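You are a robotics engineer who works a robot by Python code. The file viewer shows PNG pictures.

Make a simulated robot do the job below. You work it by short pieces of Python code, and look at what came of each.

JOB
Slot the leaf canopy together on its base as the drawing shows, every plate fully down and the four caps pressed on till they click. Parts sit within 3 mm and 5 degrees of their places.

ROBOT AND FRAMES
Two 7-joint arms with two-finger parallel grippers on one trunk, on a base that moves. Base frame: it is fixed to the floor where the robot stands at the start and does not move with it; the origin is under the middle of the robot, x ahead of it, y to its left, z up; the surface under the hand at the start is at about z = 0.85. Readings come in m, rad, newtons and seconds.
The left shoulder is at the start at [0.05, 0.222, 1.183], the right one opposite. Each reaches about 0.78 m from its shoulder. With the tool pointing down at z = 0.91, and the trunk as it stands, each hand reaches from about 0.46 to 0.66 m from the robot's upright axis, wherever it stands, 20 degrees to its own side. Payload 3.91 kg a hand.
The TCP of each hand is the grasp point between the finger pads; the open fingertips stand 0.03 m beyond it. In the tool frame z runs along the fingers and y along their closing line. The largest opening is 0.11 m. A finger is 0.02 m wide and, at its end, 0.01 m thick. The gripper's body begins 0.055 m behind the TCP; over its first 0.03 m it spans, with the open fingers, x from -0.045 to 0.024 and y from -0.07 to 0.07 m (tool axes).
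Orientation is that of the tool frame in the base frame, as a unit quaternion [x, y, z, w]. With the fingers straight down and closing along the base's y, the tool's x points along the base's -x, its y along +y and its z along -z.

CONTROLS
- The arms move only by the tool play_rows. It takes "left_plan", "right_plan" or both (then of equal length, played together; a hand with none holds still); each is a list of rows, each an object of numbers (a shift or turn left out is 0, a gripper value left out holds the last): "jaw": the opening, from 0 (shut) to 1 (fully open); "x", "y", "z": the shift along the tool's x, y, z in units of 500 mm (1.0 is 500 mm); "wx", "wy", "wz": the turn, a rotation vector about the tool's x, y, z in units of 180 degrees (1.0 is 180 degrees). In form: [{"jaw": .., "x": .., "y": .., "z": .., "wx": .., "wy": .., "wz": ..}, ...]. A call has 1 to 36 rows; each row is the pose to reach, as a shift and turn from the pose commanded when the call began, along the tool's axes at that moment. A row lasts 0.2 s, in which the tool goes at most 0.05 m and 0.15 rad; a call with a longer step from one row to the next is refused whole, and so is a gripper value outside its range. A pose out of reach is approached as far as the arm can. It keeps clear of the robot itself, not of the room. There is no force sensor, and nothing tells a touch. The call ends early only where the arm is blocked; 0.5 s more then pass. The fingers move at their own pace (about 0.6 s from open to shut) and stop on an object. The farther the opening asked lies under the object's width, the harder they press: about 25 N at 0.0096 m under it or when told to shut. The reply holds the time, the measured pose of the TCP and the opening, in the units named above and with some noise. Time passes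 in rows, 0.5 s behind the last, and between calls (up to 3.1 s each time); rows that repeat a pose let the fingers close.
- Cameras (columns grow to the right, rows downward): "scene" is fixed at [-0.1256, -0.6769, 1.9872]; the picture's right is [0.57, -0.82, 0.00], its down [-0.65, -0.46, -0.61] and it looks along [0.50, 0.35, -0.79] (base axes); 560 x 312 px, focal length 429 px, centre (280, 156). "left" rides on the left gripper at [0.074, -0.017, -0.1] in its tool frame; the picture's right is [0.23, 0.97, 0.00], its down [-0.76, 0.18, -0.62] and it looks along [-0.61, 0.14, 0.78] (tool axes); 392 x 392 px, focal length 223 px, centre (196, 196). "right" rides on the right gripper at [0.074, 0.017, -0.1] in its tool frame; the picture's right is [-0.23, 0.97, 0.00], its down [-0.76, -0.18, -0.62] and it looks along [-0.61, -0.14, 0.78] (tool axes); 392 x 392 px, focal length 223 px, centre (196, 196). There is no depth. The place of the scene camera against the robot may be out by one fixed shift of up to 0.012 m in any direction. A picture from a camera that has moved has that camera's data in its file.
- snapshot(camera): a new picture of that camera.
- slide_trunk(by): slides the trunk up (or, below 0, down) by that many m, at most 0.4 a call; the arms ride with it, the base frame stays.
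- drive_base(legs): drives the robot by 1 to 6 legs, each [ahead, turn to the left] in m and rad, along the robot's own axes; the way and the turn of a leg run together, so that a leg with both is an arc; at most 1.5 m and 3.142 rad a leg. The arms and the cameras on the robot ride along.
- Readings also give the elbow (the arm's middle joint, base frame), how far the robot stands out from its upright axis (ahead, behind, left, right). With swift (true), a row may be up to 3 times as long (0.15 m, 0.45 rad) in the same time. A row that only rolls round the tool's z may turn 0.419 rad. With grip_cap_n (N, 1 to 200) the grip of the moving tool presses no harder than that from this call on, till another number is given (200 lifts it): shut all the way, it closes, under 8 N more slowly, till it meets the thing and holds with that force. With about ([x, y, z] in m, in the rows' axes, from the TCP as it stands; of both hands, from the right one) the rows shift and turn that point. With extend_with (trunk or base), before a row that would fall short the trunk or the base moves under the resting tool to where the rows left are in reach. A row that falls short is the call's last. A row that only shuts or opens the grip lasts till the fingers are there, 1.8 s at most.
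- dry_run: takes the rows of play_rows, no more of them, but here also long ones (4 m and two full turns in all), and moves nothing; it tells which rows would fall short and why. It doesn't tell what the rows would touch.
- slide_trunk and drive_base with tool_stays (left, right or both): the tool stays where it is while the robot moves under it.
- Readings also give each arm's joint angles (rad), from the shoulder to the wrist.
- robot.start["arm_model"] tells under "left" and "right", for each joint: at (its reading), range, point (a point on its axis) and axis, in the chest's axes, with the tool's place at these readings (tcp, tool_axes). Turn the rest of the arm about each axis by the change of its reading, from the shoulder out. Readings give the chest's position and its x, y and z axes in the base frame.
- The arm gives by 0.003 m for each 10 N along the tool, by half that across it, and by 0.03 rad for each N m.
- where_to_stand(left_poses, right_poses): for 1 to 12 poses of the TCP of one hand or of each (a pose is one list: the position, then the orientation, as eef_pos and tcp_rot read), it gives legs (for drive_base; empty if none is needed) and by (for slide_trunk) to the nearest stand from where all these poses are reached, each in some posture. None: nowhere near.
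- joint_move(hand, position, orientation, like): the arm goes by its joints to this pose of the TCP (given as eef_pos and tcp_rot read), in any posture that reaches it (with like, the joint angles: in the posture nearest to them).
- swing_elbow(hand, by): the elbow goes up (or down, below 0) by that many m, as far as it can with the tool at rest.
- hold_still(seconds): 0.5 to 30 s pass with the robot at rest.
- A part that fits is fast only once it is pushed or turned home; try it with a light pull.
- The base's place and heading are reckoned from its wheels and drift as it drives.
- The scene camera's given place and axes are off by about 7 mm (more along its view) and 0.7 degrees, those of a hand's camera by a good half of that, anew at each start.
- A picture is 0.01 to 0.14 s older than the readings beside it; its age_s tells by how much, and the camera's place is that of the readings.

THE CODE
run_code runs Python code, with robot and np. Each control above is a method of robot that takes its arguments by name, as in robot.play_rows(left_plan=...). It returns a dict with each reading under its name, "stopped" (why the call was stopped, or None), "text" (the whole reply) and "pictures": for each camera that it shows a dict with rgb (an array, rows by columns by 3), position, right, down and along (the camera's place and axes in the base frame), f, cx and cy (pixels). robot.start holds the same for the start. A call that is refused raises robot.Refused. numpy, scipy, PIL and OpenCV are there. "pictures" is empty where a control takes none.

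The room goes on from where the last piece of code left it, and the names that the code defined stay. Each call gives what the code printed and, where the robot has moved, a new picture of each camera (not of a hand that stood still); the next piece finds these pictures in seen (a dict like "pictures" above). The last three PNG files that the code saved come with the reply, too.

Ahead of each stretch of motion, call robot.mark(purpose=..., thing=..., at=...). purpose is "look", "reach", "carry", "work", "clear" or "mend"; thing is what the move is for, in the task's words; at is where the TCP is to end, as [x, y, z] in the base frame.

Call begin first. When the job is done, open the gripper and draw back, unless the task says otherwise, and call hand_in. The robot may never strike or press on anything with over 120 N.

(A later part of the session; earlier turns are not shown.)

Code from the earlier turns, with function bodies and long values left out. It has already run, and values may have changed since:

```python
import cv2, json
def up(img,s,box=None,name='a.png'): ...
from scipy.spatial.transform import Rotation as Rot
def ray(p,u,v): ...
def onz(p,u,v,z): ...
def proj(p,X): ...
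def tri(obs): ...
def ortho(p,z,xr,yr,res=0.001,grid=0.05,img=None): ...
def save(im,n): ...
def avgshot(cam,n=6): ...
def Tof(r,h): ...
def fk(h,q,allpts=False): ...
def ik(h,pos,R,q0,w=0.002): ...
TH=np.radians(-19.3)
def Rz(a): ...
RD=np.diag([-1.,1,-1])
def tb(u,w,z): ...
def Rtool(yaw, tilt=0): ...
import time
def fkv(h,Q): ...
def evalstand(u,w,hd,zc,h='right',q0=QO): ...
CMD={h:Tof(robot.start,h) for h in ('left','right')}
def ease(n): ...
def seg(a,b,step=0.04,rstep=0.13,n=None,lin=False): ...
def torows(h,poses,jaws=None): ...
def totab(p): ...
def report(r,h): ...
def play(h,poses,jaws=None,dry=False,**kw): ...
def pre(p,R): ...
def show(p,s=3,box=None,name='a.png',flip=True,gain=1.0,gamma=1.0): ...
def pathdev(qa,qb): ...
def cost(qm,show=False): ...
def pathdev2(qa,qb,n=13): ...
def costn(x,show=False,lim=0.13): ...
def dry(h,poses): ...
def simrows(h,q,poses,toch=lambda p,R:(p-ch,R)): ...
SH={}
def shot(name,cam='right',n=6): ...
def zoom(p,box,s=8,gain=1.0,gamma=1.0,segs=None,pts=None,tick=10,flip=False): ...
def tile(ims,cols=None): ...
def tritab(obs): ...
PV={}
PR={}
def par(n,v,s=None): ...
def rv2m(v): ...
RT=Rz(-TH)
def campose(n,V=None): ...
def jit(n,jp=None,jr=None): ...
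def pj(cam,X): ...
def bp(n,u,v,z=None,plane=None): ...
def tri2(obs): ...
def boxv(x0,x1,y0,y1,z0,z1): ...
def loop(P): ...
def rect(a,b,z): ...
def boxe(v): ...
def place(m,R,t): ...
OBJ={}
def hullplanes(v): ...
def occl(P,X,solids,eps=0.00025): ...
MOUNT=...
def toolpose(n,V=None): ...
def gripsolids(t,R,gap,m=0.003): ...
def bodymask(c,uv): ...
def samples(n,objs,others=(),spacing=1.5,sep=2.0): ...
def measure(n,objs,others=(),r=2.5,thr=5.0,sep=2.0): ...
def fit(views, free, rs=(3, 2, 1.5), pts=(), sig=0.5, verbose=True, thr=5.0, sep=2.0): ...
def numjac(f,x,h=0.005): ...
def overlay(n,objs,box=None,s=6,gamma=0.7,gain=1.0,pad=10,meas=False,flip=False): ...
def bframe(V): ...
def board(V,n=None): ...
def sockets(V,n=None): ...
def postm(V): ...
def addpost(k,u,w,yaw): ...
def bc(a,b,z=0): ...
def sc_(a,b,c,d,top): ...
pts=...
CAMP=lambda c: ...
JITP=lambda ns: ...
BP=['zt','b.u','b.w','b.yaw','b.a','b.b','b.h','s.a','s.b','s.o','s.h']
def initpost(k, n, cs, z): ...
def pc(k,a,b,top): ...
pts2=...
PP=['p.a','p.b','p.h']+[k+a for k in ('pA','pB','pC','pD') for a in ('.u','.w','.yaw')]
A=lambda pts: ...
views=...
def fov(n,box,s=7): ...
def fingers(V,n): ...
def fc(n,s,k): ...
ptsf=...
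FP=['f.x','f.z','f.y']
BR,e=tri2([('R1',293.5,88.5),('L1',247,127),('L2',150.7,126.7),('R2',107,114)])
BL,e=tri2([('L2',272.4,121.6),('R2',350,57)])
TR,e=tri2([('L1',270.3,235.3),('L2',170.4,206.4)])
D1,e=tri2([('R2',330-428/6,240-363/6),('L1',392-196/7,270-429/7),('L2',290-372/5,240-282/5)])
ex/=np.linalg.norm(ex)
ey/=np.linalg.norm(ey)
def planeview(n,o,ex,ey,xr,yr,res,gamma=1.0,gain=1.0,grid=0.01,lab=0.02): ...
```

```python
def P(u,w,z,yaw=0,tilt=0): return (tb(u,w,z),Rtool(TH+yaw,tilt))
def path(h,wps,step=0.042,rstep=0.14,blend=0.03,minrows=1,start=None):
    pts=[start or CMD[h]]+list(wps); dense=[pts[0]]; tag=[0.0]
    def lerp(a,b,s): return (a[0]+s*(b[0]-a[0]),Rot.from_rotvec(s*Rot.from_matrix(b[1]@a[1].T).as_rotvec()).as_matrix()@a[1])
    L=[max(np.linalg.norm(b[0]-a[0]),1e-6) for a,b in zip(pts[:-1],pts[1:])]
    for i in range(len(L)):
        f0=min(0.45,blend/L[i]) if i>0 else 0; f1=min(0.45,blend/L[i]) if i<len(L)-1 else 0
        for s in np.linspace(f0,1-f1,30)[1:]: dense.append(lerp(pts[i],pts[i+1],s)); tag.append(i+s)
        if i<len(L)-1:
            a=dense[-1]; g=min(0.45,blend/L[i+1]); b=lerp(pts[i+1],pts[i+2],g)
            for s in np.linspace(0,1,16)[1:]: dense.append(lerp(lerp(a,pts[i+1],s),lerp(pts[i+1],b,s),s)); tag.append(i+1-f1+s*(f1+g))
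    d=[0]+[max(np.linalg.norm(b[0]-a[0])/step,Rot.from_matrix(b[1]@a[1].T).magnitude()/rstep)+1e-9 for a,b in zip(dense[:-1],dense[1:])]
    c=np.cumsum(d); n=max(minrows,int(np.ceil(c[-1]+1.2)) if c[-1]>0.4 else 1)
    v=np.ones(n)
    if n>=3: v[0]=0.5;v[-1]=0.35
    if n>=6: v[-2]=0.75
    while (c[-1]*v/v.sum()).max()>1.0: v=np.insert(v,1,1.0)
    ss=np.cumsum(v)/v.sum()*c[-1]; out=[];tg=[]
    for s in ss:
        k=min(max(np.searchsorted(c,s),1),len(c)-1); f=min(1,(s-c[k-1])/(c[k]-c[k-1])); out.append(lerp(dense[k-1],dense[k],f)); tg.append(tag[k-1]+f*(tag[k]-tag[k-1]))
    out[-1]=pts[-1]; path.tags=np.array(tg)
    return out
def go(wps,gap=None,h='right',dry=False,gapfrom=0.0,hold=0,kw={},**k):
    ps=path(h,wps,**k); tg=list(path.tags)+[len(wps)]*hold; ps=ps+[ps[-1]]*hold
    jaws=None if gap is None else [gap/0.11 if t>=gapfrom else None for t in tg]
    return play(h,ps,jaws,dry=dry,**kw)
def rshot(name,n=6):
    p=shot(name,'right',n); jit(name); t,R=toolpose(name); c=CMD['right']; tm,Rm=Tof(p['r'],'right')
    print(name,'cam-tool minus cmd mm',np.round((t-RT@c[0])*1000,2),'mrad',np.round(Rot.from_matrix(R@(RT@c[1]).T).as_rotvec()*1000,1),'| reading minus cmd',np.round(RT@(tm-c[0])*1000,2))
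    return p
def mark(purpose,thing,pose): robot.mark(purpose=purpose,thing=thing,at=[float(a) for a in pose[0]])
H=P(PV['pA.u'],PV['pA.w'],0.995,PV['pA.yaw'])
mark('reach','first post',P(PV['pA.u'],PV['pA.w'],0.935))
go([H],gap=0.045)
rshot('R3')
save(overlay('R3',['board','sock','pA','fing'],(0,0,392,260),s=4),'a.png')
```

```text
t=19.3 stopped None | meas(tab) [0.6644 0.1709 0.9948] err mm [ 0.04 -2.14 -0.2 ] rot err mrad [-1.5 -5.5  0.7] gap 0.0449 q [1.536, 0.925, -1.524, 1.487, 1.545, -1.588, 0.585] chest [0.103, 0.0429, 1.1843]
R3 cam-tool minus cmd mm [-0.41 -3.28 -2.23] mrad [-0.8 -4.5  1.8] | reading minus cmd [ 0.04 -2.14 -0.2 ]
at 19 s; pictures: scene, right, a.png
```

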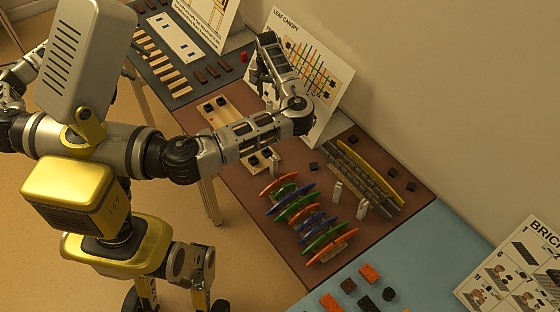

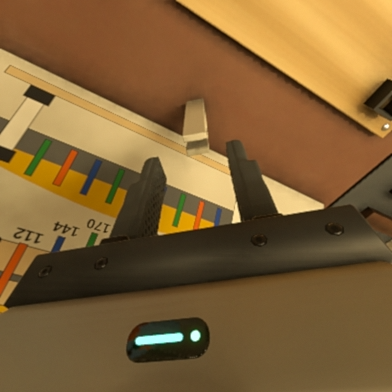

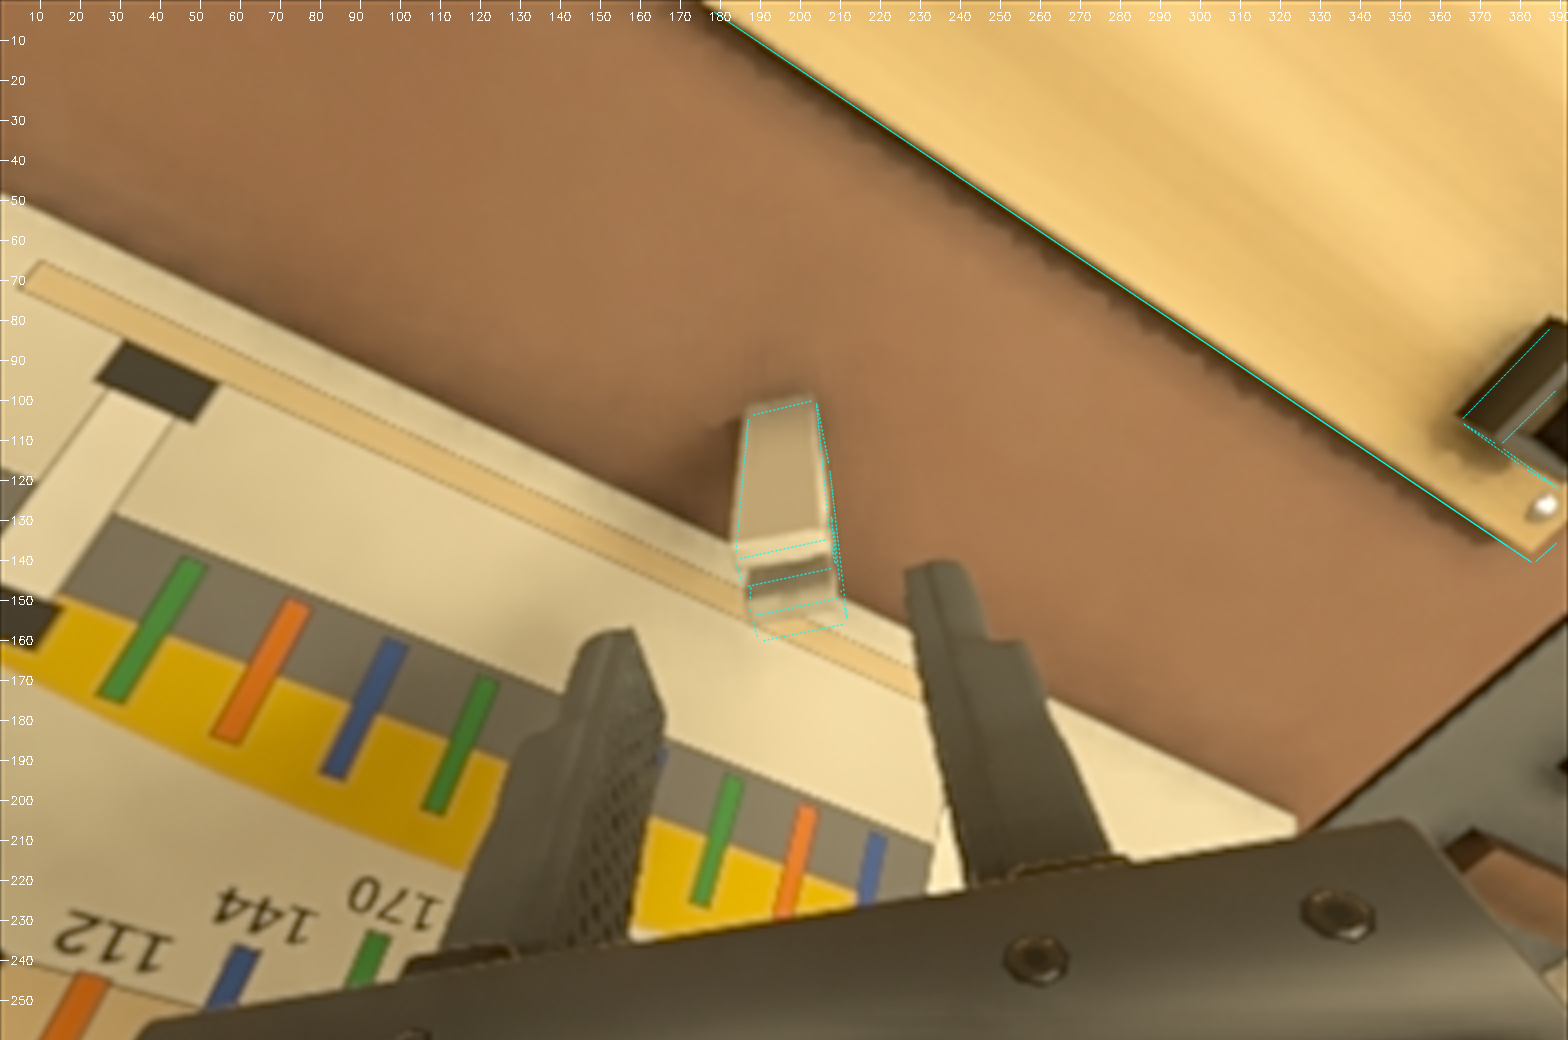

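```python
o=BL+0.25025*ex+0.021*ey
par('d.u',o[0],0.01);par('d.w',o[1],0.01);par('d.z',o[2],0.01);par('d.yaw',-0.0093,0.02);par('d.t',np.arcsin(ey[0]),0.03)
for k,v in dict(p=0.0222,hw=0.0029,y0=0.0445,y1=0.082,g0=0.042,g1=0.0635,sx=0.11425,sw=0.0102,sh=0.0135,xl=0.25025,xr=0.166,yc=0.178,sc=0.0207,cw=0.0092).items(): par('d.'+k,v,0.002)
def drawing(V,n=None):
    g=lambda k:V['d.'+k]; E=[]
    def rc(x0,x1,y0,y1): E.append(loop([[x0,y0,0],[x1,y0,0],[x1,y1,0],[x0,y1,0]]))
    for k in range(-4,5):
        rc(k*g('p')-g('hw'),k*g('p')+g('hw'),g('y0'),g('y1'))
        if k<4: E.append(np.array([[[k*g('p')+0.005,g('g1'),0],[(k+1)*g('p')-0.005,g('g1'),0]]]))
    E.append(np.array([[[-0.1,g('g0'),0],[0.1,g('g0'),0]]]))
    for s in (-1,1):
        rc(s*g('sx')-g('sw'),s*g('sx')+g('sw'),0,g('sh'))
        for t in (-1,1): rc(s*g('sx')-g('cw'),s*g('sx')+g('cw'),g('yc')+t*g('sc')-g('cw'),g('yc')+t*g('sc')+g('cw'))
    E.append(np.array([[[-g('xl'),-0.01,0],[-g('xl'),0.3,0]],[[g('xr'),-0.01,0],[g('xr'),0.3,0]]]))
    R=rv2m([0,0,g('yaw')])@np.array([[0,-1,0],[np.sin(g('t')),0,np.cos(g('t'))],[-np.cos(g('t')),0,np.sin(g('t'))]]).T
    return np.concatenate(E)@R.T+np.array([g('u'),g('w'),g('z')]),[]
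OBJ['draw']=drawing
par('d.yaw',0.0093*-1,0.02)
DP=[k for k in PV if k.startswith('d.')]
fit({'R2':(['draw'],['pA']),'L1':(['draw'],['pA']),'L2':(['draw'],['pA'])},DP,rs=(2.5,1.5))
jit('R3',0.003,0.004)
views['R3']=(['board','sock','pA','draw','fing'],[])
for n in ('R2','L1','L2','R1'): views[n]=(views[n][0]+['draw'],[])
for n in ('R2','L2'): views[n]=(views[n][0]+['fing'],[])
fit({'R3':(['board','sock','draw'],['pA'])},JITP(['R3']),rs=(5,3,1.5),verbose=2)
save(overlay('R3',['board','sock','pA','fing','draw'],(0,0,392,260),s=4),'a.png')
```

```text
R2/draw n=520 med=0.17; L1/draw n=380 med=0.17; L2/draw n=151 med=0.23
d.u=709.22(0.22), d.w=148.54(0.11), d.z=874.71(0.24), d.yaw=-7.69(1.21), d.t=522.46(2.32), d.p=22.28(0.03), d.hw=3.02(0.08), d.y0=44.50(2.00), d.y1=82.42(0.33), d.g0=42.07(0.33), d.g1=64.14(0.27), d.sx=114.48(0.14), d.sw=10.34(0.22), d.sh=13.87(0.32), d.xl=251.17(0.34), d.xr=166.99(0.39), d.yc=178.36(0.29), d.sc=20.71(0.19), d.cw=9.55(0.13)
R3/board n=399 med=0.14; R3/sock n=43 med=0.08; R3/draw n=460 med=0.14
R3.px=0.38(0.44), R3.py=2.68(0.35), R3.pz=2.41(0.21), R3.rx=-3.53(1.29), R3.ry=-1.59(1.94), R3.rz=-0.98(0.72)
at 19 s; pictures: a.png
```

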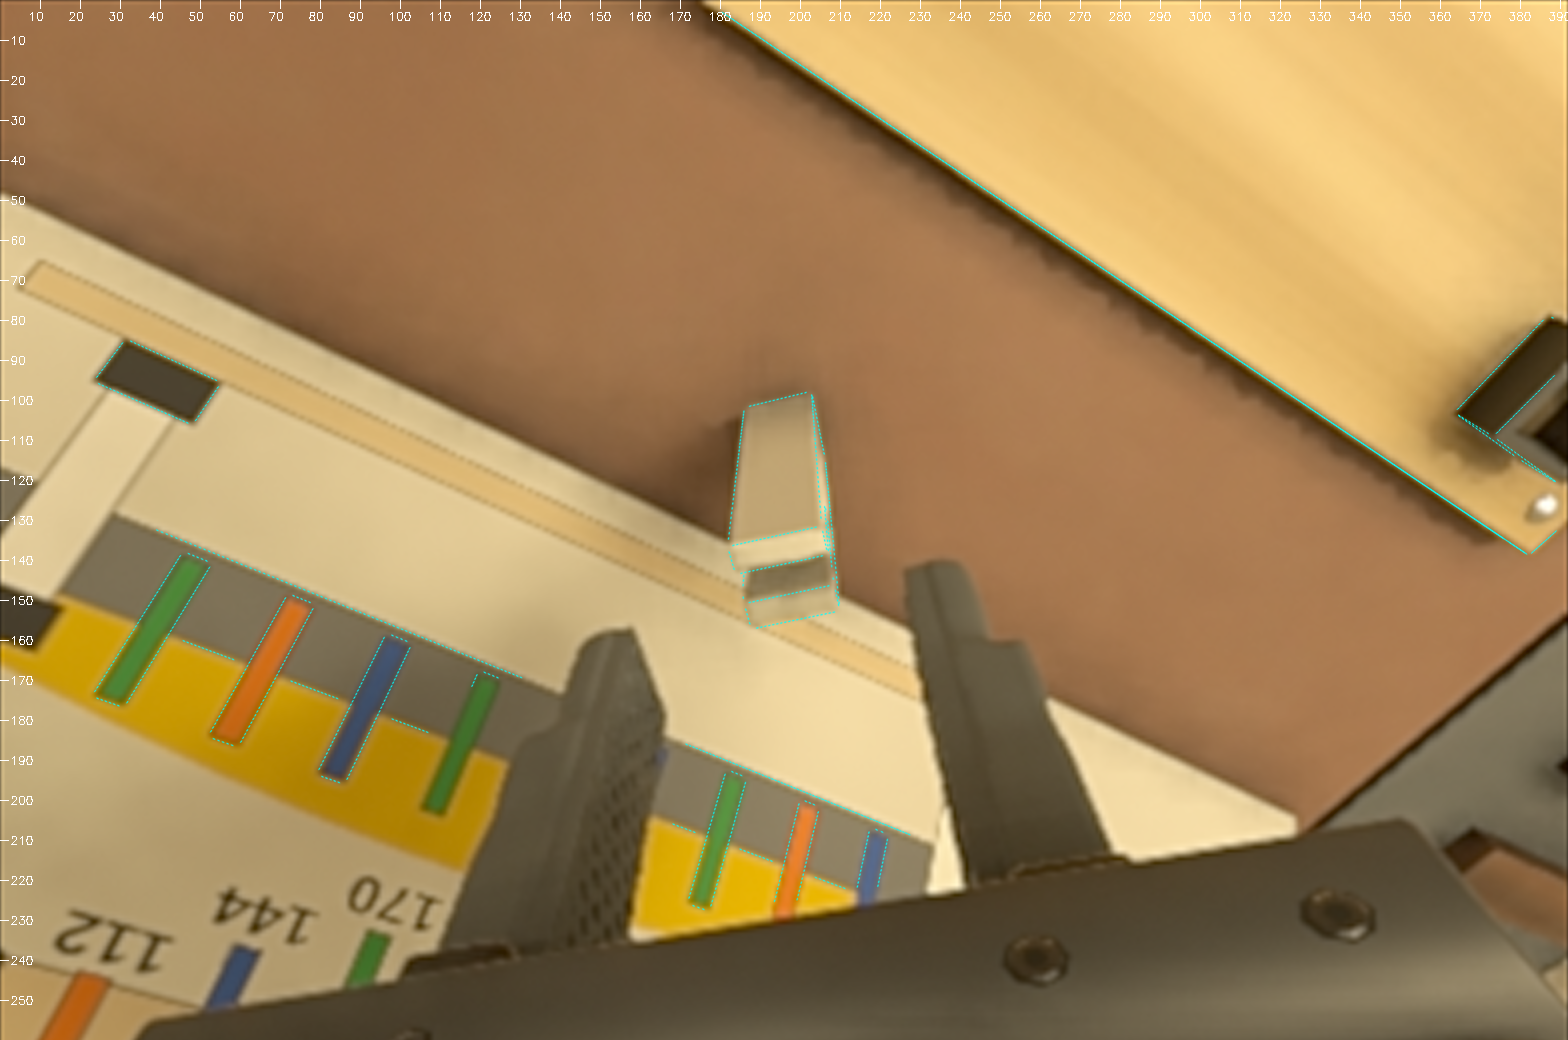

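```python
def setprior(n,mode='read'):
    p=SH[n]; c=p['cam']; mp,mR=MOUNT[c]
    M=np.stack([p['right'],p['down'],p['along']],1); U_,_,Vt=np.linalg.svd(M); M=U_@Vt
    t,R=Tof(p['r'],c); Rc=M@mR.T
    Rav=Rot.from_rotvec(0.5*Rot.from_matrix(R@Rc.T).as_rotvec()).as_matrix()@Rc
    if mode=='read': p['Rg']=RT@Rav@mR; p['Pg']=RT@(t+Rav@mp)
    else: p['Rg']=RT@M; p['Pg']=RT@p['position']
    return np.round(Rot.from_matrix(Rc.T@R).as_rotvec()*1000,1)
for c in MOUNT:
    U_,_,Vt=np.linalg.svd(MOUNT[c][1]); MOUNT[c]=(MOUNT[c][0],U_@Vt)
ALLP=BP+FP+['s.ot','p.s','p.d']+PP+DP+CAMP('left')+CAMP('right')
PV['right.f']=PV['left.f']=0
old={n:campose(n) for n in views}
def keep(n,cam):
    for k in JITP([n]): PV[k]=0
    c2=campose(n); d=Rot.from_matrix(cam[1]@c2[1].T).as_rotvec()
    for i,k in enumerate('xyz'): PV[n+'.p'+k]=cam[0][i]-c2[0][i]; PV[n+'.r'+k]=d[i]
for n in views:
    print(n,setprior(n,'read')); jit(n,0.0012,0.002); keep(n,old[n])
t0=time.time()
fit(views,ALLP+JITP(views),rs=(1.3,),pts=A(ptsf)); print(time.time()-t0)
for n in views:
    cam=campose(n); j=np.array([PV[k] for k in JITP([n])])*1000
    print(n,'vs reading',np.round(j,2),' reading-camplace',np.round((SH[n]['Pg']-RT@SH[n]['position'])*1000,2))
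```

```text
R0 [-0.2  0.  -0.5]
R1 [-2.1  0.7 -0.4]
R2 [ 1.5 -0.2 -0.7]
L0 [-0.9 -0.2  0. ]
L1 [2.1 0.8 0.1]
L2 [-1.8 -0.7 -4.2]
R3 [ 1.1 -0.3  1.1]
R0/board n=23 med=0.25; R0/sock n=33 med=0.17; R0/pC n=78 med=0.11; R0/pD n=46 med=0.23; R1/board n=43 med=0.05; R1/pB n=71 med=0.13; R1/pC n=80 med=0.14; R1/pD n=15 med=0.33; R1/draw n=138 med=0.06; R2/board n=168 med=0.05; R2/sock n=71 med=0.10; R2/pA n=101 med=0.17; R2/draw n=521 med=0.14; L0/board n=233 med=0.07; L0/sock n=129 med=0.10; L0/pA n=35 med=0.15; L0/pB n=22 med=0.10; L1/board n=529 med=0.18; L1/sock n=179 med=0.14; L1/pA n=51 med=0.22; L1/pB n=76 med=0.14; L1/draw n=380 med=0.14; L2/board n=274 med=0.33; L2/sock n=123 med=0.20; L2/pA n=61 med=0.24; L2/pB n=39 med=0.18; L2/draw n=153 med=0.17; R3/board n=398 med=0.10; R3/sock n=43 med=0.11; R3/pA n=112 med=0.21; R3/draw n=462 med=0.11
zt=851.40(0.92), b.u=538.85(0.71), b.w=191.30(0.60), b.yaw=-7.36(1.72), b.a=54.71(0.17), b.b=183.87(0.42), b.h=10.59(0.36), s.a=25.88(0.11), s.b=143.19(0.31), s.o=12.62(0.11), s.h=17.80(0.16), f.x=9.36(0.16), f.z=29.32(0.89), f.y=0.21(0.33), s.ot=13.23(0.09), p.s=1.78(0.11), p.d=30.30(0.63), p.a=9.05(0.09), p.b=9.06(0.09), p.h=87.58(0.45), pA.u=664.08(0.77), pA.w=172.71(0.63), pA.yaw=689.52(12.61), pB.u=540.71(0.74), pB.w=-22.25(0.62), pB.yaw=59.46(14.05), pC.u=634.52(0.99), pC.w=-212.37(0.83), pC.yaw=490.33(22.30), pD.u=653.61(1.25), pD.w=-287.92(1.03), pD.yaw=1019.77(49.00), d.u=708.87(0.83), d.w=148.26(0.65), d.z=874.54(0.91), d.yaw=-7.16(1.95), d.t=524.20(2.61), d.p=22.27(0.05), d.hw=3.00(0.05), d.y0=45.39(0.30), d.y1=82.34(0.28), d.g0=42.08(0.23), d.g1=64.19(0.23), d.sx=114.49(0.27), d.sw=10.49(0.12), d.sh=13.85(0.22), d.xl=250.91(0.61), d.xr=167.16(0.42), d.yc=178.38(0.44), d.sc=20.71(0.19), d.cw=9.56(0.13), left.px=-3.04(0.36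), left.py=-4.20(0.59), left.pz=-6.06(0.98), left.rx=-3.29(1.61), left.ry=-1.56(2.01), left.rz=-3.10(1.42), right.px=0.73(0.33), right.py=0.81(0.64), right.pz=-4.72(0.95), right.rx=-4.62(2.06), right.ry=2.26(1.74), right.rz=1.08(1.42)
22.080785989761353
R0 vs reading [ 0.3   0.93  0.95  1.87 -0.7  -0.07]  reading-camplace [-0.71 -0.48 -1.4 ]
R1 vs reading [-0.   -0.12 -0.47  0.31 -0.27 -0.79]  reading-camplace [ 0.25  0.61 -0.26]
R2 vs reading [ 0.63  1.66  0.52 -0.63  0.07  0.1 ]  reading-camplace [-0.54 -1.37  0.64]
L0 vs reading [-0.01 -0.99  0.72 -0.83 -0.23 -0.19]  reading-camplace [-1.18 -0.32 -0.69]
L1 vs reading [ 0.67  0.62 -1.58 -0.59 -0.69  0.81]  reading-camplace [-1.27 -1.08 -0.03]
L2 vs reading [ 0.39 -0.03  0.32  0.51  0.27  0.17]  reading-camplace [-1.76  0.76 -0.97]
R3 vs reading [-0.24  0.65  0.63 -0.87  0.29  0.41]  reading-camplace [0.38 1.22 2.  ]
at 19 s; pictures: none, as the robot has not moved
```

```python
def setprior(n,mode=None):
    p=SH[n]; c=p['cam']; mp,mR=MOUNT[c]
    M=np.stack([p['right'],p['down'],p['along']],1); U_,_,Vt=np.linalg.svd(M); M=U_@Vt
    t,R=Tof(p['r'],c); Rc=M@mR.T
    Rav=Rot.from_rotvec(0.4*Rot.from_matrix(R@Rc.T).as_rotvec()).as_matrix()@Rc
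    p['Rg']=RT@Rav@mR; p['Pg']=RT@(0.6*(t+Rav@mp)+0.4*p['position'])
for n in views:
    cam=campose(n); setprior(n); jit(n,0.0008,0.0015); keep(n,cam)
def rshot(name,n=6):
    p=shot(name,'right',n); setprior(name); jit(name,0.0009,0.0015); return p
def lshot(name,n=6):
    p=shot(name,'left',n); setprior(name); jit(name,0.001,0.002); return p
def off(n,pr=True):
    t,R=toolpose(n); c=SH[n]['cmd']; dp=RT@c[0]-t; dR=(RT@c[1])@R.T
    if pr: print(n,'true minus cmd mm',np.round(-dp*1000,2),'mrad',np.round(-Rot.from_matrix(dR).as_rotvec()*1000,1))
    return dp,dR
def Q(u,w,z,yaw=0,tilt=0,o=None):
    # commanded pose for a wanted true pose, with the offset o seen in a picture
    t=np.array([u,w,z]);R=Rtool(yaw,tilt)
    if o is not None: t=t+o[0];R=o[1]@R
    return RT.T@t,RT.T@R
def grip(gap,h='right',**kw):
    return play(h,[CMD[h]],[gap/0.11],**kw)
o=off('R3')
G=Q(PV['pA.u'],PV['pA.w'],0.935,PV['pA.yaw'],o=o)
mark('reach','first post',G)
go([G],step=0.025)
rshot('R4')
save(overlay('R4',['board','sock','pA','fing','draw'],(60,0,330,260),s=5),'a.png')
```

```text
R3 true minus cmd mm [-0.21 -1.47  0.43] mrad [-2.  -4.7  1.7]
t=20.7 stopped None | meas(tab) [0.6657 0.1719 0.9346] err mm [ 1.41 -2.3   0.03] rot err mrad [1.2 1.7 5. ] gap 0.0449 q [1.417, 0.909, -1.541, 1.454, 1.494, -1.468, 0.579] chest [0.103, 0.0429, 1.1843]
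at 21 s; pictures: scene, right, a.png
```

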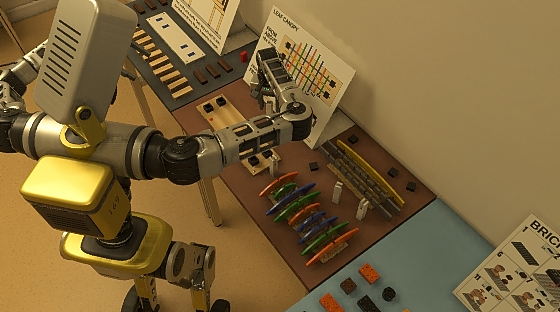

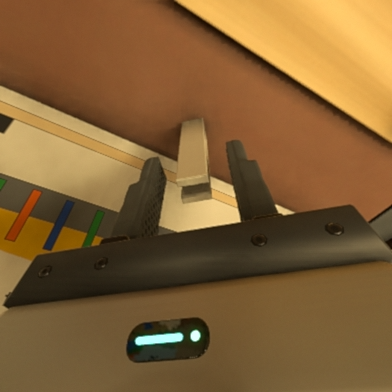

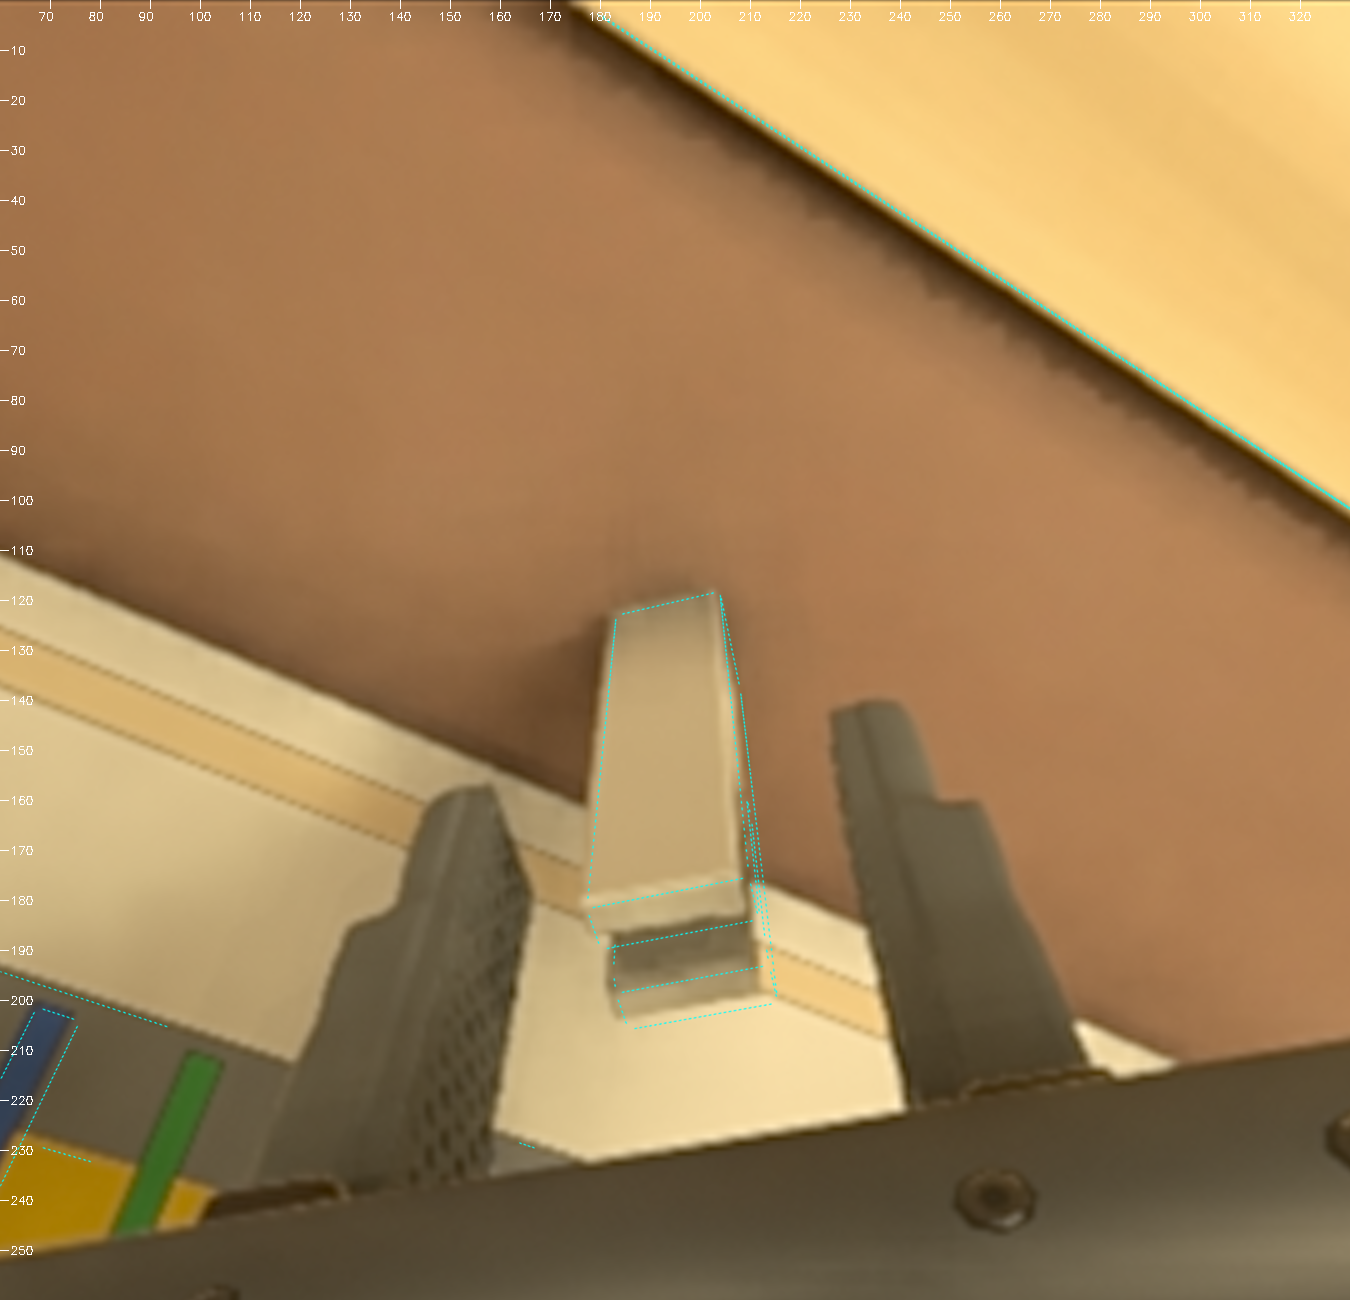

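```python
def loc(n,objs,oth=(),rs=(3,1.5),extra=(),**k):
    views[n]=(list(objs),list(oth))
    fit({n:views[n]},JITP([n])+list(extra),rs=rs,verbose=1,**k); print('  jitter',np.round([PV[k]*1000 for k in JITP([n])],2)); return off(n)
o=loc('R4',['board','pA','draw'])
t,R=toolpose('R4'); print('post foot in tool',R.T@(np.array([PV['pA.u'],PV['pA.w'],PV['zt']])-t)*1000)
r=grip(0.0)
rshot('R5')
def addheld(k,model,z0,Rloc=None,x0=0.0,sx=0.002,sz=0.001,sy=0.0004,sr=(0.006,0.015,0.006)):
    # part frame at tool (x,y,z); part z = -tool z, part y = tool y
    Rloc=RD if Rloc is None else Rloc
    par(k+'.x',x0,sx);par(k+'.y',0,sy);par(k+'.z',z0,sz)
    for a,s in zip('xyz',sr): par(k+'.r'+a,0,s)
    def pose(V):
        return np.array([V[k+'.x'],V[k+'.y'],V[k+'.z']]),rv2m([V[k+'.rx'],V[k+'.ry'],V[k+'.rz']])@Rloc
    def f(V,n):
        t,R=toolpose(n,V); p,Rl=pose(V); return place(model(V),R@Rl,t+R@p)
    OBJ[k]=f; HP[k]=pose
    return [k+'.'+a for a in ('x','y','z','rx','ry','rz')]
HP={}
hp=addheld('hA',postm,t[2]-PV['zt'])
SH['R5']['margin']=0.001
save(overlay('R5',['board','hA','fing','draw'],(100,60,290,250),s=6),'a.png')
```

```text
R4/board n=418 med=0.11; R4/pA n=170 med=0.30; R4/draw n=266 med=0.18

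  jitter [-0.46  1.16  1.73 -0.6  -0.16  0.22]
R4 true minus cmd mm [ 0.37 -1.55  1.69] mrad [0.  2.2 5.7]
post foot in tool [ 0.0583 -0.067  84.8613]
t=21.3 stopped None | meas(tab) [0.6656 0.1718 0.9346] err mm [ 1.35 -2.43  0.03] rot err mrad [ 0.5 -1.  -1.3] gap 0.0178 q [1.417, 0.909, -1.541, 1.454, 1.492, -1.468, 0.585] chest [0.103, 0.043, 1.1843]
at 21 s; pictures: scene, right, a.png
```

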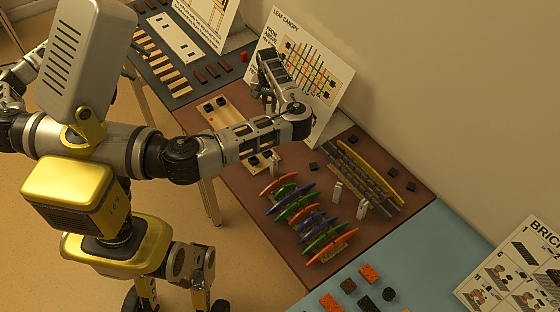

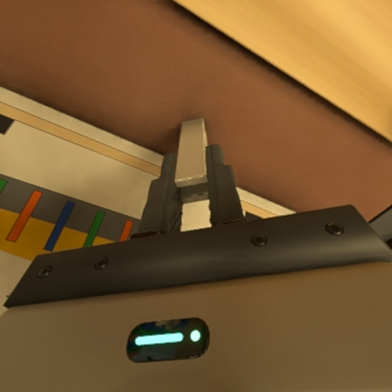

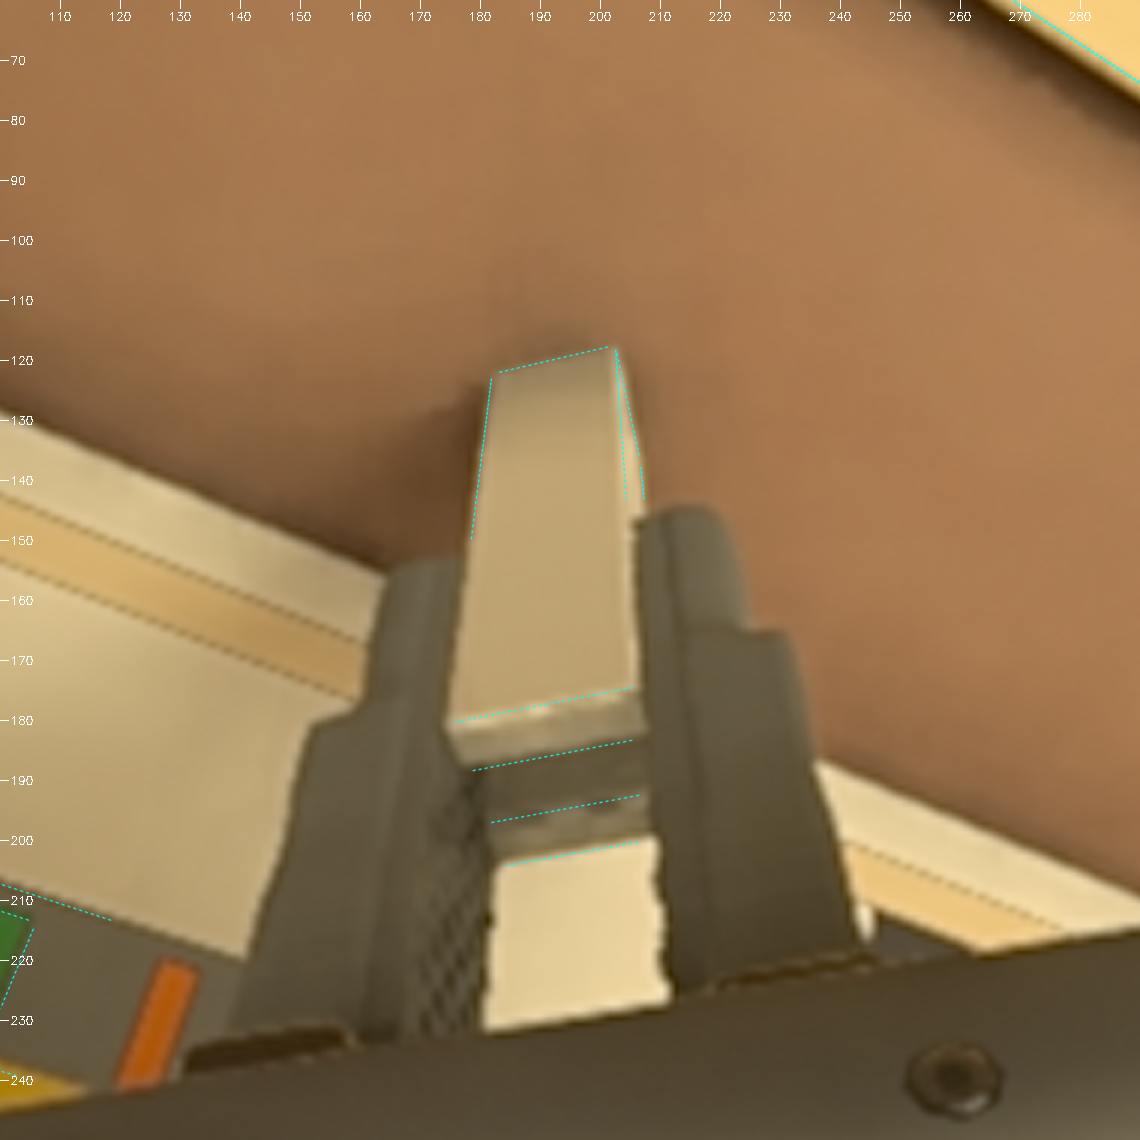

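```python
def bpt(a,b,z=0.0):
    R,t=bframe(PV); return R@np.array([a,b,z])+t
def QH(k,pos,Rpart,o=None):
    # command that puts held part k at pos, Rpart (table frame)
    p,Rl=HP[k](PV); R=Rpart@Rl.T; t=np.asarray(pos)-R@p
    if o is not None: t=t+o[0];R=o[1]@R
    return RT.T@t,RT.T@R
def upby(pose,dz): return (pose[0]+np.array([0,0,dz]),pose[1])
O0=(np.array([0,0.0015,-0.001]),np.eye(3))
sa,sb=PV['s.a'],PV['s.b']
H=QH('hA',bpt(sa,sb,0.024),Rz(PV['b.yaw']),O0)
mark('carry','first post to the far left socket',upby(H,-0.024))
go([upby(CMD['right'],0.05),upby(H,0.014),H],blend=0.02)
rshot('R6'); SH['R6']['margin']=0.001; lshot('L3')
save(overlay('R6',['board','sock','hA','draw'],(100,20,290,220),s=6),'a.png')
```

```text
t=23.3 stopped None | meas(tab) [0.5667 0.3338 0.9685] err mm [ 0.96 -2.02 -1.35] rot err mrad [ 3.  -5.6 -1.5] gap 0.0178 q [1.496, 0.433, -1.534, 1.285, 1.499, -1.552, 1.585] chest [0.103, 0.0402, 1.1839]
at 23 s; pictures: scene, right, a.png
```

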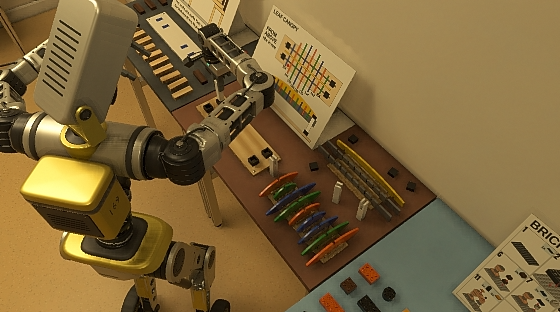

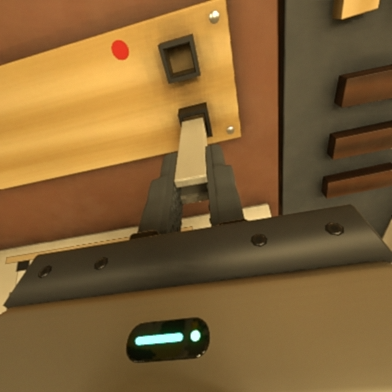

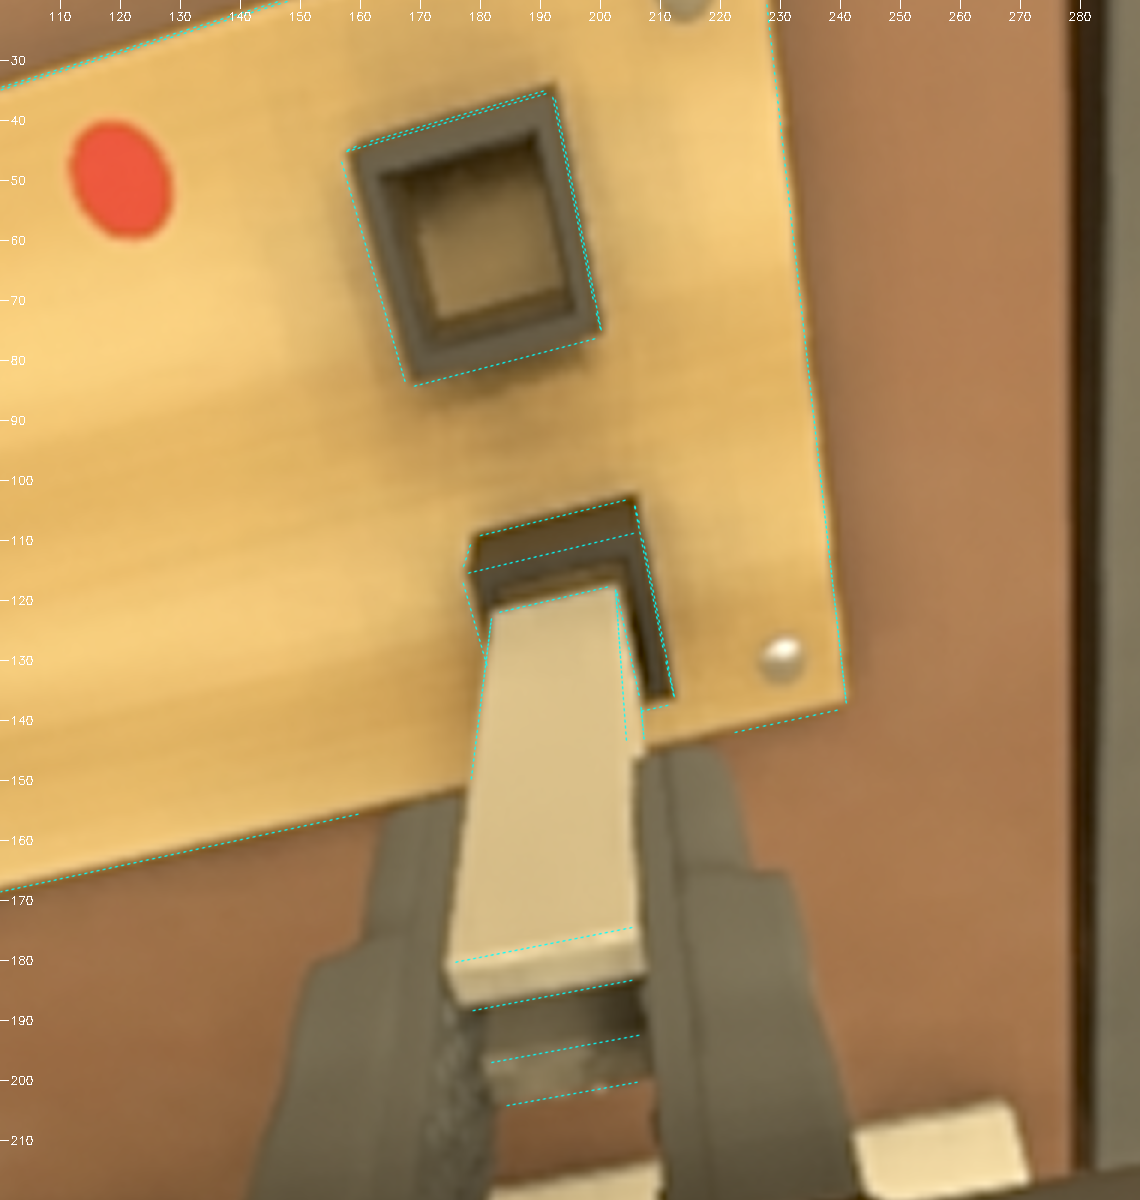

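```python
par('s.i',0.0099,0.001)
def sockets(V,n=None):
    E=[];So=[];o,ot,i,h=V['s.o'],V['s.ot'],V['s.i'],V['s.h']
    for a in (-1,1):
        for b in (-1,1):
            c=np.array([a*V['s.a'],b*V['s.b'],0]); v=np.concatenate([rect(o,o,0),rect(ot,ot,h)])+c
            E.append(boxe(v)); E.append(loop(rect(i,i,h)+c)); So.append(v)
    return place((np.concatenate(E),So),*bframe(V))
OBJ['sock']=sockets; BP=BP+['s.i'] if 's.i' not in BP else BP
views['R6']=(['board','sock','hA','draw'],[]); views['R5']=(['board','hA','draw'],[])
loc('R5',['board','draw'],['hA']); loc('R6',['board','sock','draw'],['hA'])
views['R6']=(['board','sock','hA','draw'],[]); views['R5']=(['board','hA','draw'],[])
t0=time.time()
fit(views,ALLP+['s.i']+hp+JITP(views),rs=(1.3,),pts=A(ptsf)); print(time.time()-t0)
for n in views: print(n,np.round([PV[k]*1000 for k in JITP([n])],2))
for n in ('R3','R4','R5','R6'): off(n)
def heldpose(k,n):
    t,R=toolpose(n); p,Rl=HP[k](PV); return t+R@p,R@Rl
def inboard(pos,R=None):
    Rb,tb_=bframe(PV); a=np.round(Rb.T@(pos-tb_)*1000,2)
    return a if R is None else (a,np.round(Rot.from_matrix(Rb.T@R).as_rotvec()*1000,1))
print('post foot in board frame',inboard(*heldpose('hA','R6')),'target',PV['s.a']*1000,PV['s.b']*1000)
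OBJ['hA6']=lambda V,n:OBJ['hA'](V,'R6')
loc('L3',['board','sock','draw'],['hA6'])
save(tile([overlay('L3',['board','sock','hA6'],(165,80,235,180),s=10),zoom(SH['L3'],(165,80,235,180),10,gamma=0.7)]),'a.png')
```

```text
R5/board n=416 med=0.11; R5/draw n=333 med=0.17

  jitter [-0.96  0.4   1.75 -0.55 -0.04  0.44]
R5 true minus cmd mm [ 0.28 -1.68  1.52] mrad [-0.6  0.1  0.8]
R6/board n=209 med=0.12; R6/sock n=228 med=0.17

  jitter [ 0.05 -0.45  1.18 -0.33 -0.56  0.18]
R6 true minus cmd mm [ 0.75 -3.01 -0.38] mrad [ 2.3 -4.9 -0.6]
R0/board n=23 med=0.39; R0/sock n=14 med=0.17; R0/pC n=78 med=0.13; R0/pD n=45 med=0.23; R1/board n=44 med=0.11; R1/pB n=72 med=0.15; R1/pC n=77 med=0.15; R1/pD n=16 med=0.29; R1/draw n=149 med=0.08; R2/board n=169 med=0.06; R2/sock n=111 med=0.16; R2/pA n=102 med=0.21; R2/draw n=517 med=0.15; L0/board n=232 med=0.10; L0/sock n=81 med=0.09; L0/pA n=34 med=0.12; L0/pB n=22 med=0.08; L1/board n=527 med=0.17; L1/sock n=175 med=0.12; L1/pA n=51 med=0.20; L1/pB n=76 med=0.15; L1/draw n=379 med=0.15; L2/board n=274 med=0.35; L2/sock n=84 med=0.19; L2/pA n=61 med=0.26; L2/pB n=35 med=0.13; L2/draw n=154 med=0.17; R3/board n=399 med=0.09; R3/sock n=57 med=0.22; R3/pA n=105 med=0.21; R3/draw n=458 med=0.12; R4/board n=419 med=0.12; R4/pA n=170 med=0.24; R4/draw n=266 med=0.15; R6/board n=210 med=0.11; R6/sock n=227 med=0.16; R6/hA n=115 med=0.21; R5/board n=416 med=0.11; R5/hA n=118 med=0.19; R5/draw n=332 med=0.15
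zt=851.16(0.68), b.u=538.89(0.44), b.w=191.39(0.36), b.yaw=-8.13(1.26), b.a=54.79(0.14), b.b=184.11(0.31), b.h=10.64(0.36), s.a=25.91(0.09), s.b=143.41(0.23), s.o=12.67(0.10), s.h=18.14(0.18), f.x=9.39(0.16), f.z=28.65(0.79), f.y=0.32(0.27), s.ot=13.25(0.07), p.s=1.84(0.08), p.d=30.45(0.62), p.a=9.08(0.07), p.b=9.01(0.06), p.h=87.74(0.38), pA.u=664.34(0.49), pA.w=172.68(0.37), pA.yaw=681.45(9.27), pB.u=540.68(0.52), pB.w=-22.49(0.43), pB.yaw=58.95(14.21), pC.u=634.36(0.75), pC.w=-213.15(0.59), pC.yaw=489.89(22.70), pD.u=653.45(1.02), pD.w=-288.92(0.79), pD.yaw=1010.86(49.75), d.u=709.12(0.53), d.w=148.14(0.38), d.z=874.17(0.68), d.yaw=-8.01(1.54), d.t=524.84(2.40), d.p=22.29(0.04), d.hw=3.00(0.04), d.y0=45.53(0.19), d.y1=82.65(0.21), d.g0=42.25(0.17), d.g1=64.45(0.18), d.sx=114.67(0.21), d.sw=10.50(0.10), d.sh=13.99(0.20), d.xl=251.31(0.49), d.xr=167.45(0.36), d.yc=178.83(0.36), d.sc=20.75(0.19), d.cw=9.59(0.13), left.px=-3.00(0.30), left.py=-3.74(0.52), left.pz=-6.85(0.72), left.rx=-2.16(1.33), left.ry=-1.81(1.51), left.rz=-3.33(1.24), right.px=1.01(0.26), right.py=1.61(0.52), right.pz=-5.54(0.65), right.rx=-3.23(1.57), right.ry=1.00(1.25), right.rz=1.13(1.05), s.i=9.92(0.10), hA.x=-0.16(0.49), hA.y=0.08(0.24), hA.z=84.71(0.75), hA.rx=-3.74(4.41), hA.ry=-0.86(4.06), hA.rz=1.21(5.33)
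32.99664306640625
R0 [-0.03  0.36  0.43  1.17 -0.12 -0.05]
R1 [ 0.21 -0.36 -0.71  0.12 -0.03 -0.77]
R2 [ 1.05  0.99  0.37 -0.43  0.11  0.18]
L0 [-0.22 -0.84  0.09 -0.81  0.2  -0.67]
L1 [ 0.43 -0.14 -1.25 -0.19  0.11  0.54]
L2 [ 0.11  0.5  -0.37 -0.12 -0.22  0.45]
R3 [0.27 0.85 0.49 0.37 0.32 0.19]
R4 [-0.2   1.    0.73 -0.11 -0.01  0.02]
R6 [ 0.28 -0.15  0.56 -0.55 -0.5  -0.23]
R5 [-0.65  0.21  0.79  0.17  0.4   0.22]
R3 true minus cmd mm [ 0.15 -1.77 -0.51] mrad [-0.7 -4.6  1.6]
R4 true minus cmd mm [ 0.64 -1.7   0.68] mrad [0.5 2.3 5.5]
R5 true minus cmd mm [ 0.59 -1.87  0.56] mrad [0.2 0.6 0.6]
R6 true minus cmd mm [ 0.98 -2.71 -1.  ] mrad [ 2.  -4.9 -1. ]
post foot in board frame (array([ 27.28, 142.18,  22.34]), array([ 5.8, -5.7, -1.4])) target 25.906954294233348 143.41246588957947
L3/board n=272 med=0.35; L3/sock n=87 med=0.20; L3/draw n=137 med=0.18

  jitter [ 0.17  0.53 -0.29 -0.05  0.04  0.87]
L3 true minus cmd mm [-0.25 -1.67 -1.12] mrad [-0.4 -1.3  1.2]
at 23 s; pictures: a.png
```

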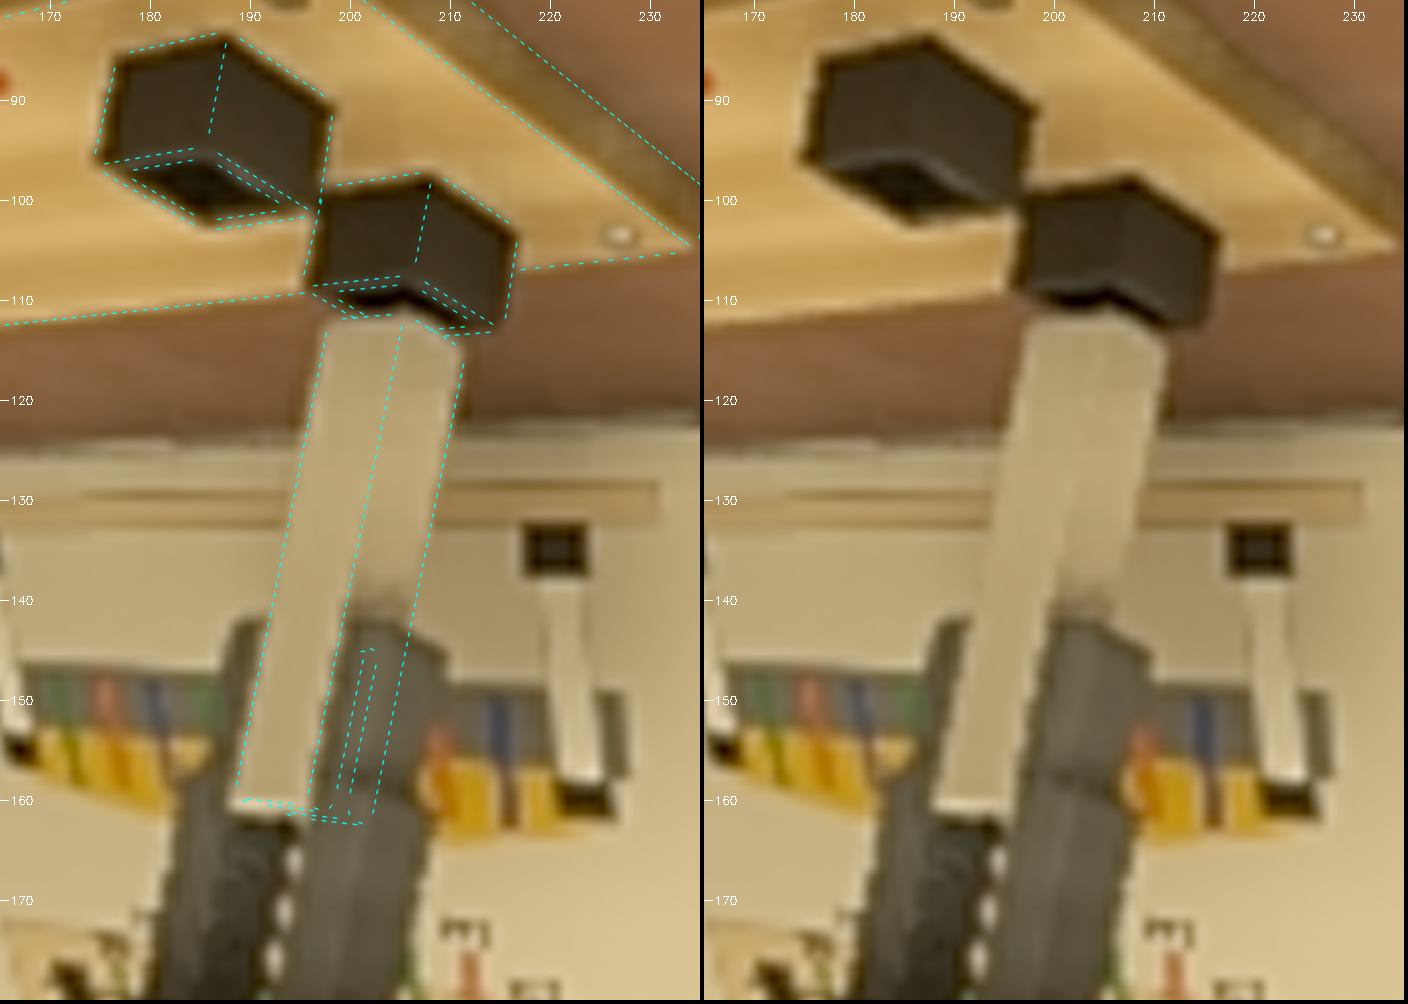

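```python
o=off('R6'); oo=(o[0],rv2m(0.6*Rot.from_matrix(o[1]).as_rotvec()))
sa,sb=PV['s.a'],PV['s.b']
def insert(k,fn,Rp,o,zs,h='right'):
    return play(h,[QH(k,fn(z),Rp,o) for z in zs])
mark('work','first post into its socket',QH('hA',bpt(sa,sb,-0.0015),Rz(PV['b.yaw']),oo))
insert('hA',lambda z:bpt(sa,sb,z),Rz(PV['b.yaw']),oo,[0.0215,0.019,0.015,0.009,0.003,-0.001,-0.002])
rshot('R7'); SH['R7']['margin']=0.001; lshot('L4')
hp2=addheld('hA2',postm,PV['hA.z'],x0=PV['hA.x'])
loc('R7',['board','sock','hA2'],extra=hp2)
print(inboard(*heldpose('hA2','R7')))
OBJ['hA6']=lambda V,n:OBJ['hA2'](V,'R7')
loc('L4',['board','sock','draw'],['hA6'])
save(tile([overlay('R7',['board','sock','hA2'],(150,90,240,220),s=8),overlay('L4',['board','sock','hA6'],(165,80,235,180),s=10)]),'a.png')
```

```text
R6 true minus cmd mm [ 0.98 -2.71 -1.  ] mrad [ 2.  -4.9 -1. ]
t=25.1 stopped None | meas(tab) [0.5643 0.3357 0.947 ] err mm [-0.63 -1.86  1.49] rot err mrad [-2.6 -7.1 -2.6] gap 0.0178 q [1.457, 0.41, -1.546, 1.251, 1.473, -1.529, 1.578] chest [0.1028, 0.0398, 1.184]
R7/board n=203 med=0.20; R7/sock n=264 med=0.23; R7/hA2 n=98 med=0.20
hA2.x=-0.19(0.97), hA2.y=0.10(0.28), hA2.z=84.59(0.76), hA2.rx=-1.28(3.90), hA2.ry=-0.35(9.69), hA2.rz=1.78(5.67)
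  jitter [ 1.01  0.6   0.49 -0.43 -1.03  1.78]
R7 true minus cmd mm [ 0.57 -2.17  1.83] mrad [-4.5 -8.2 -1.4]
(array([ 25.97, 143.49,   0.94]), array([-8.1, -4.8, -1.4]))
L4/board n=274 med=0.37; L4/sock n=86 med=0.18; L4/draw n=134 med=0.18

  jitter [ 0.09  0.55 -0.18 -0.06  0.32  0.98]
L4 true minus cmd mm [-0.33 -1.96 -0.91] mrad [-0.2 -1.   1.3]
at 25 s; pictures: scene, right, a.png
```

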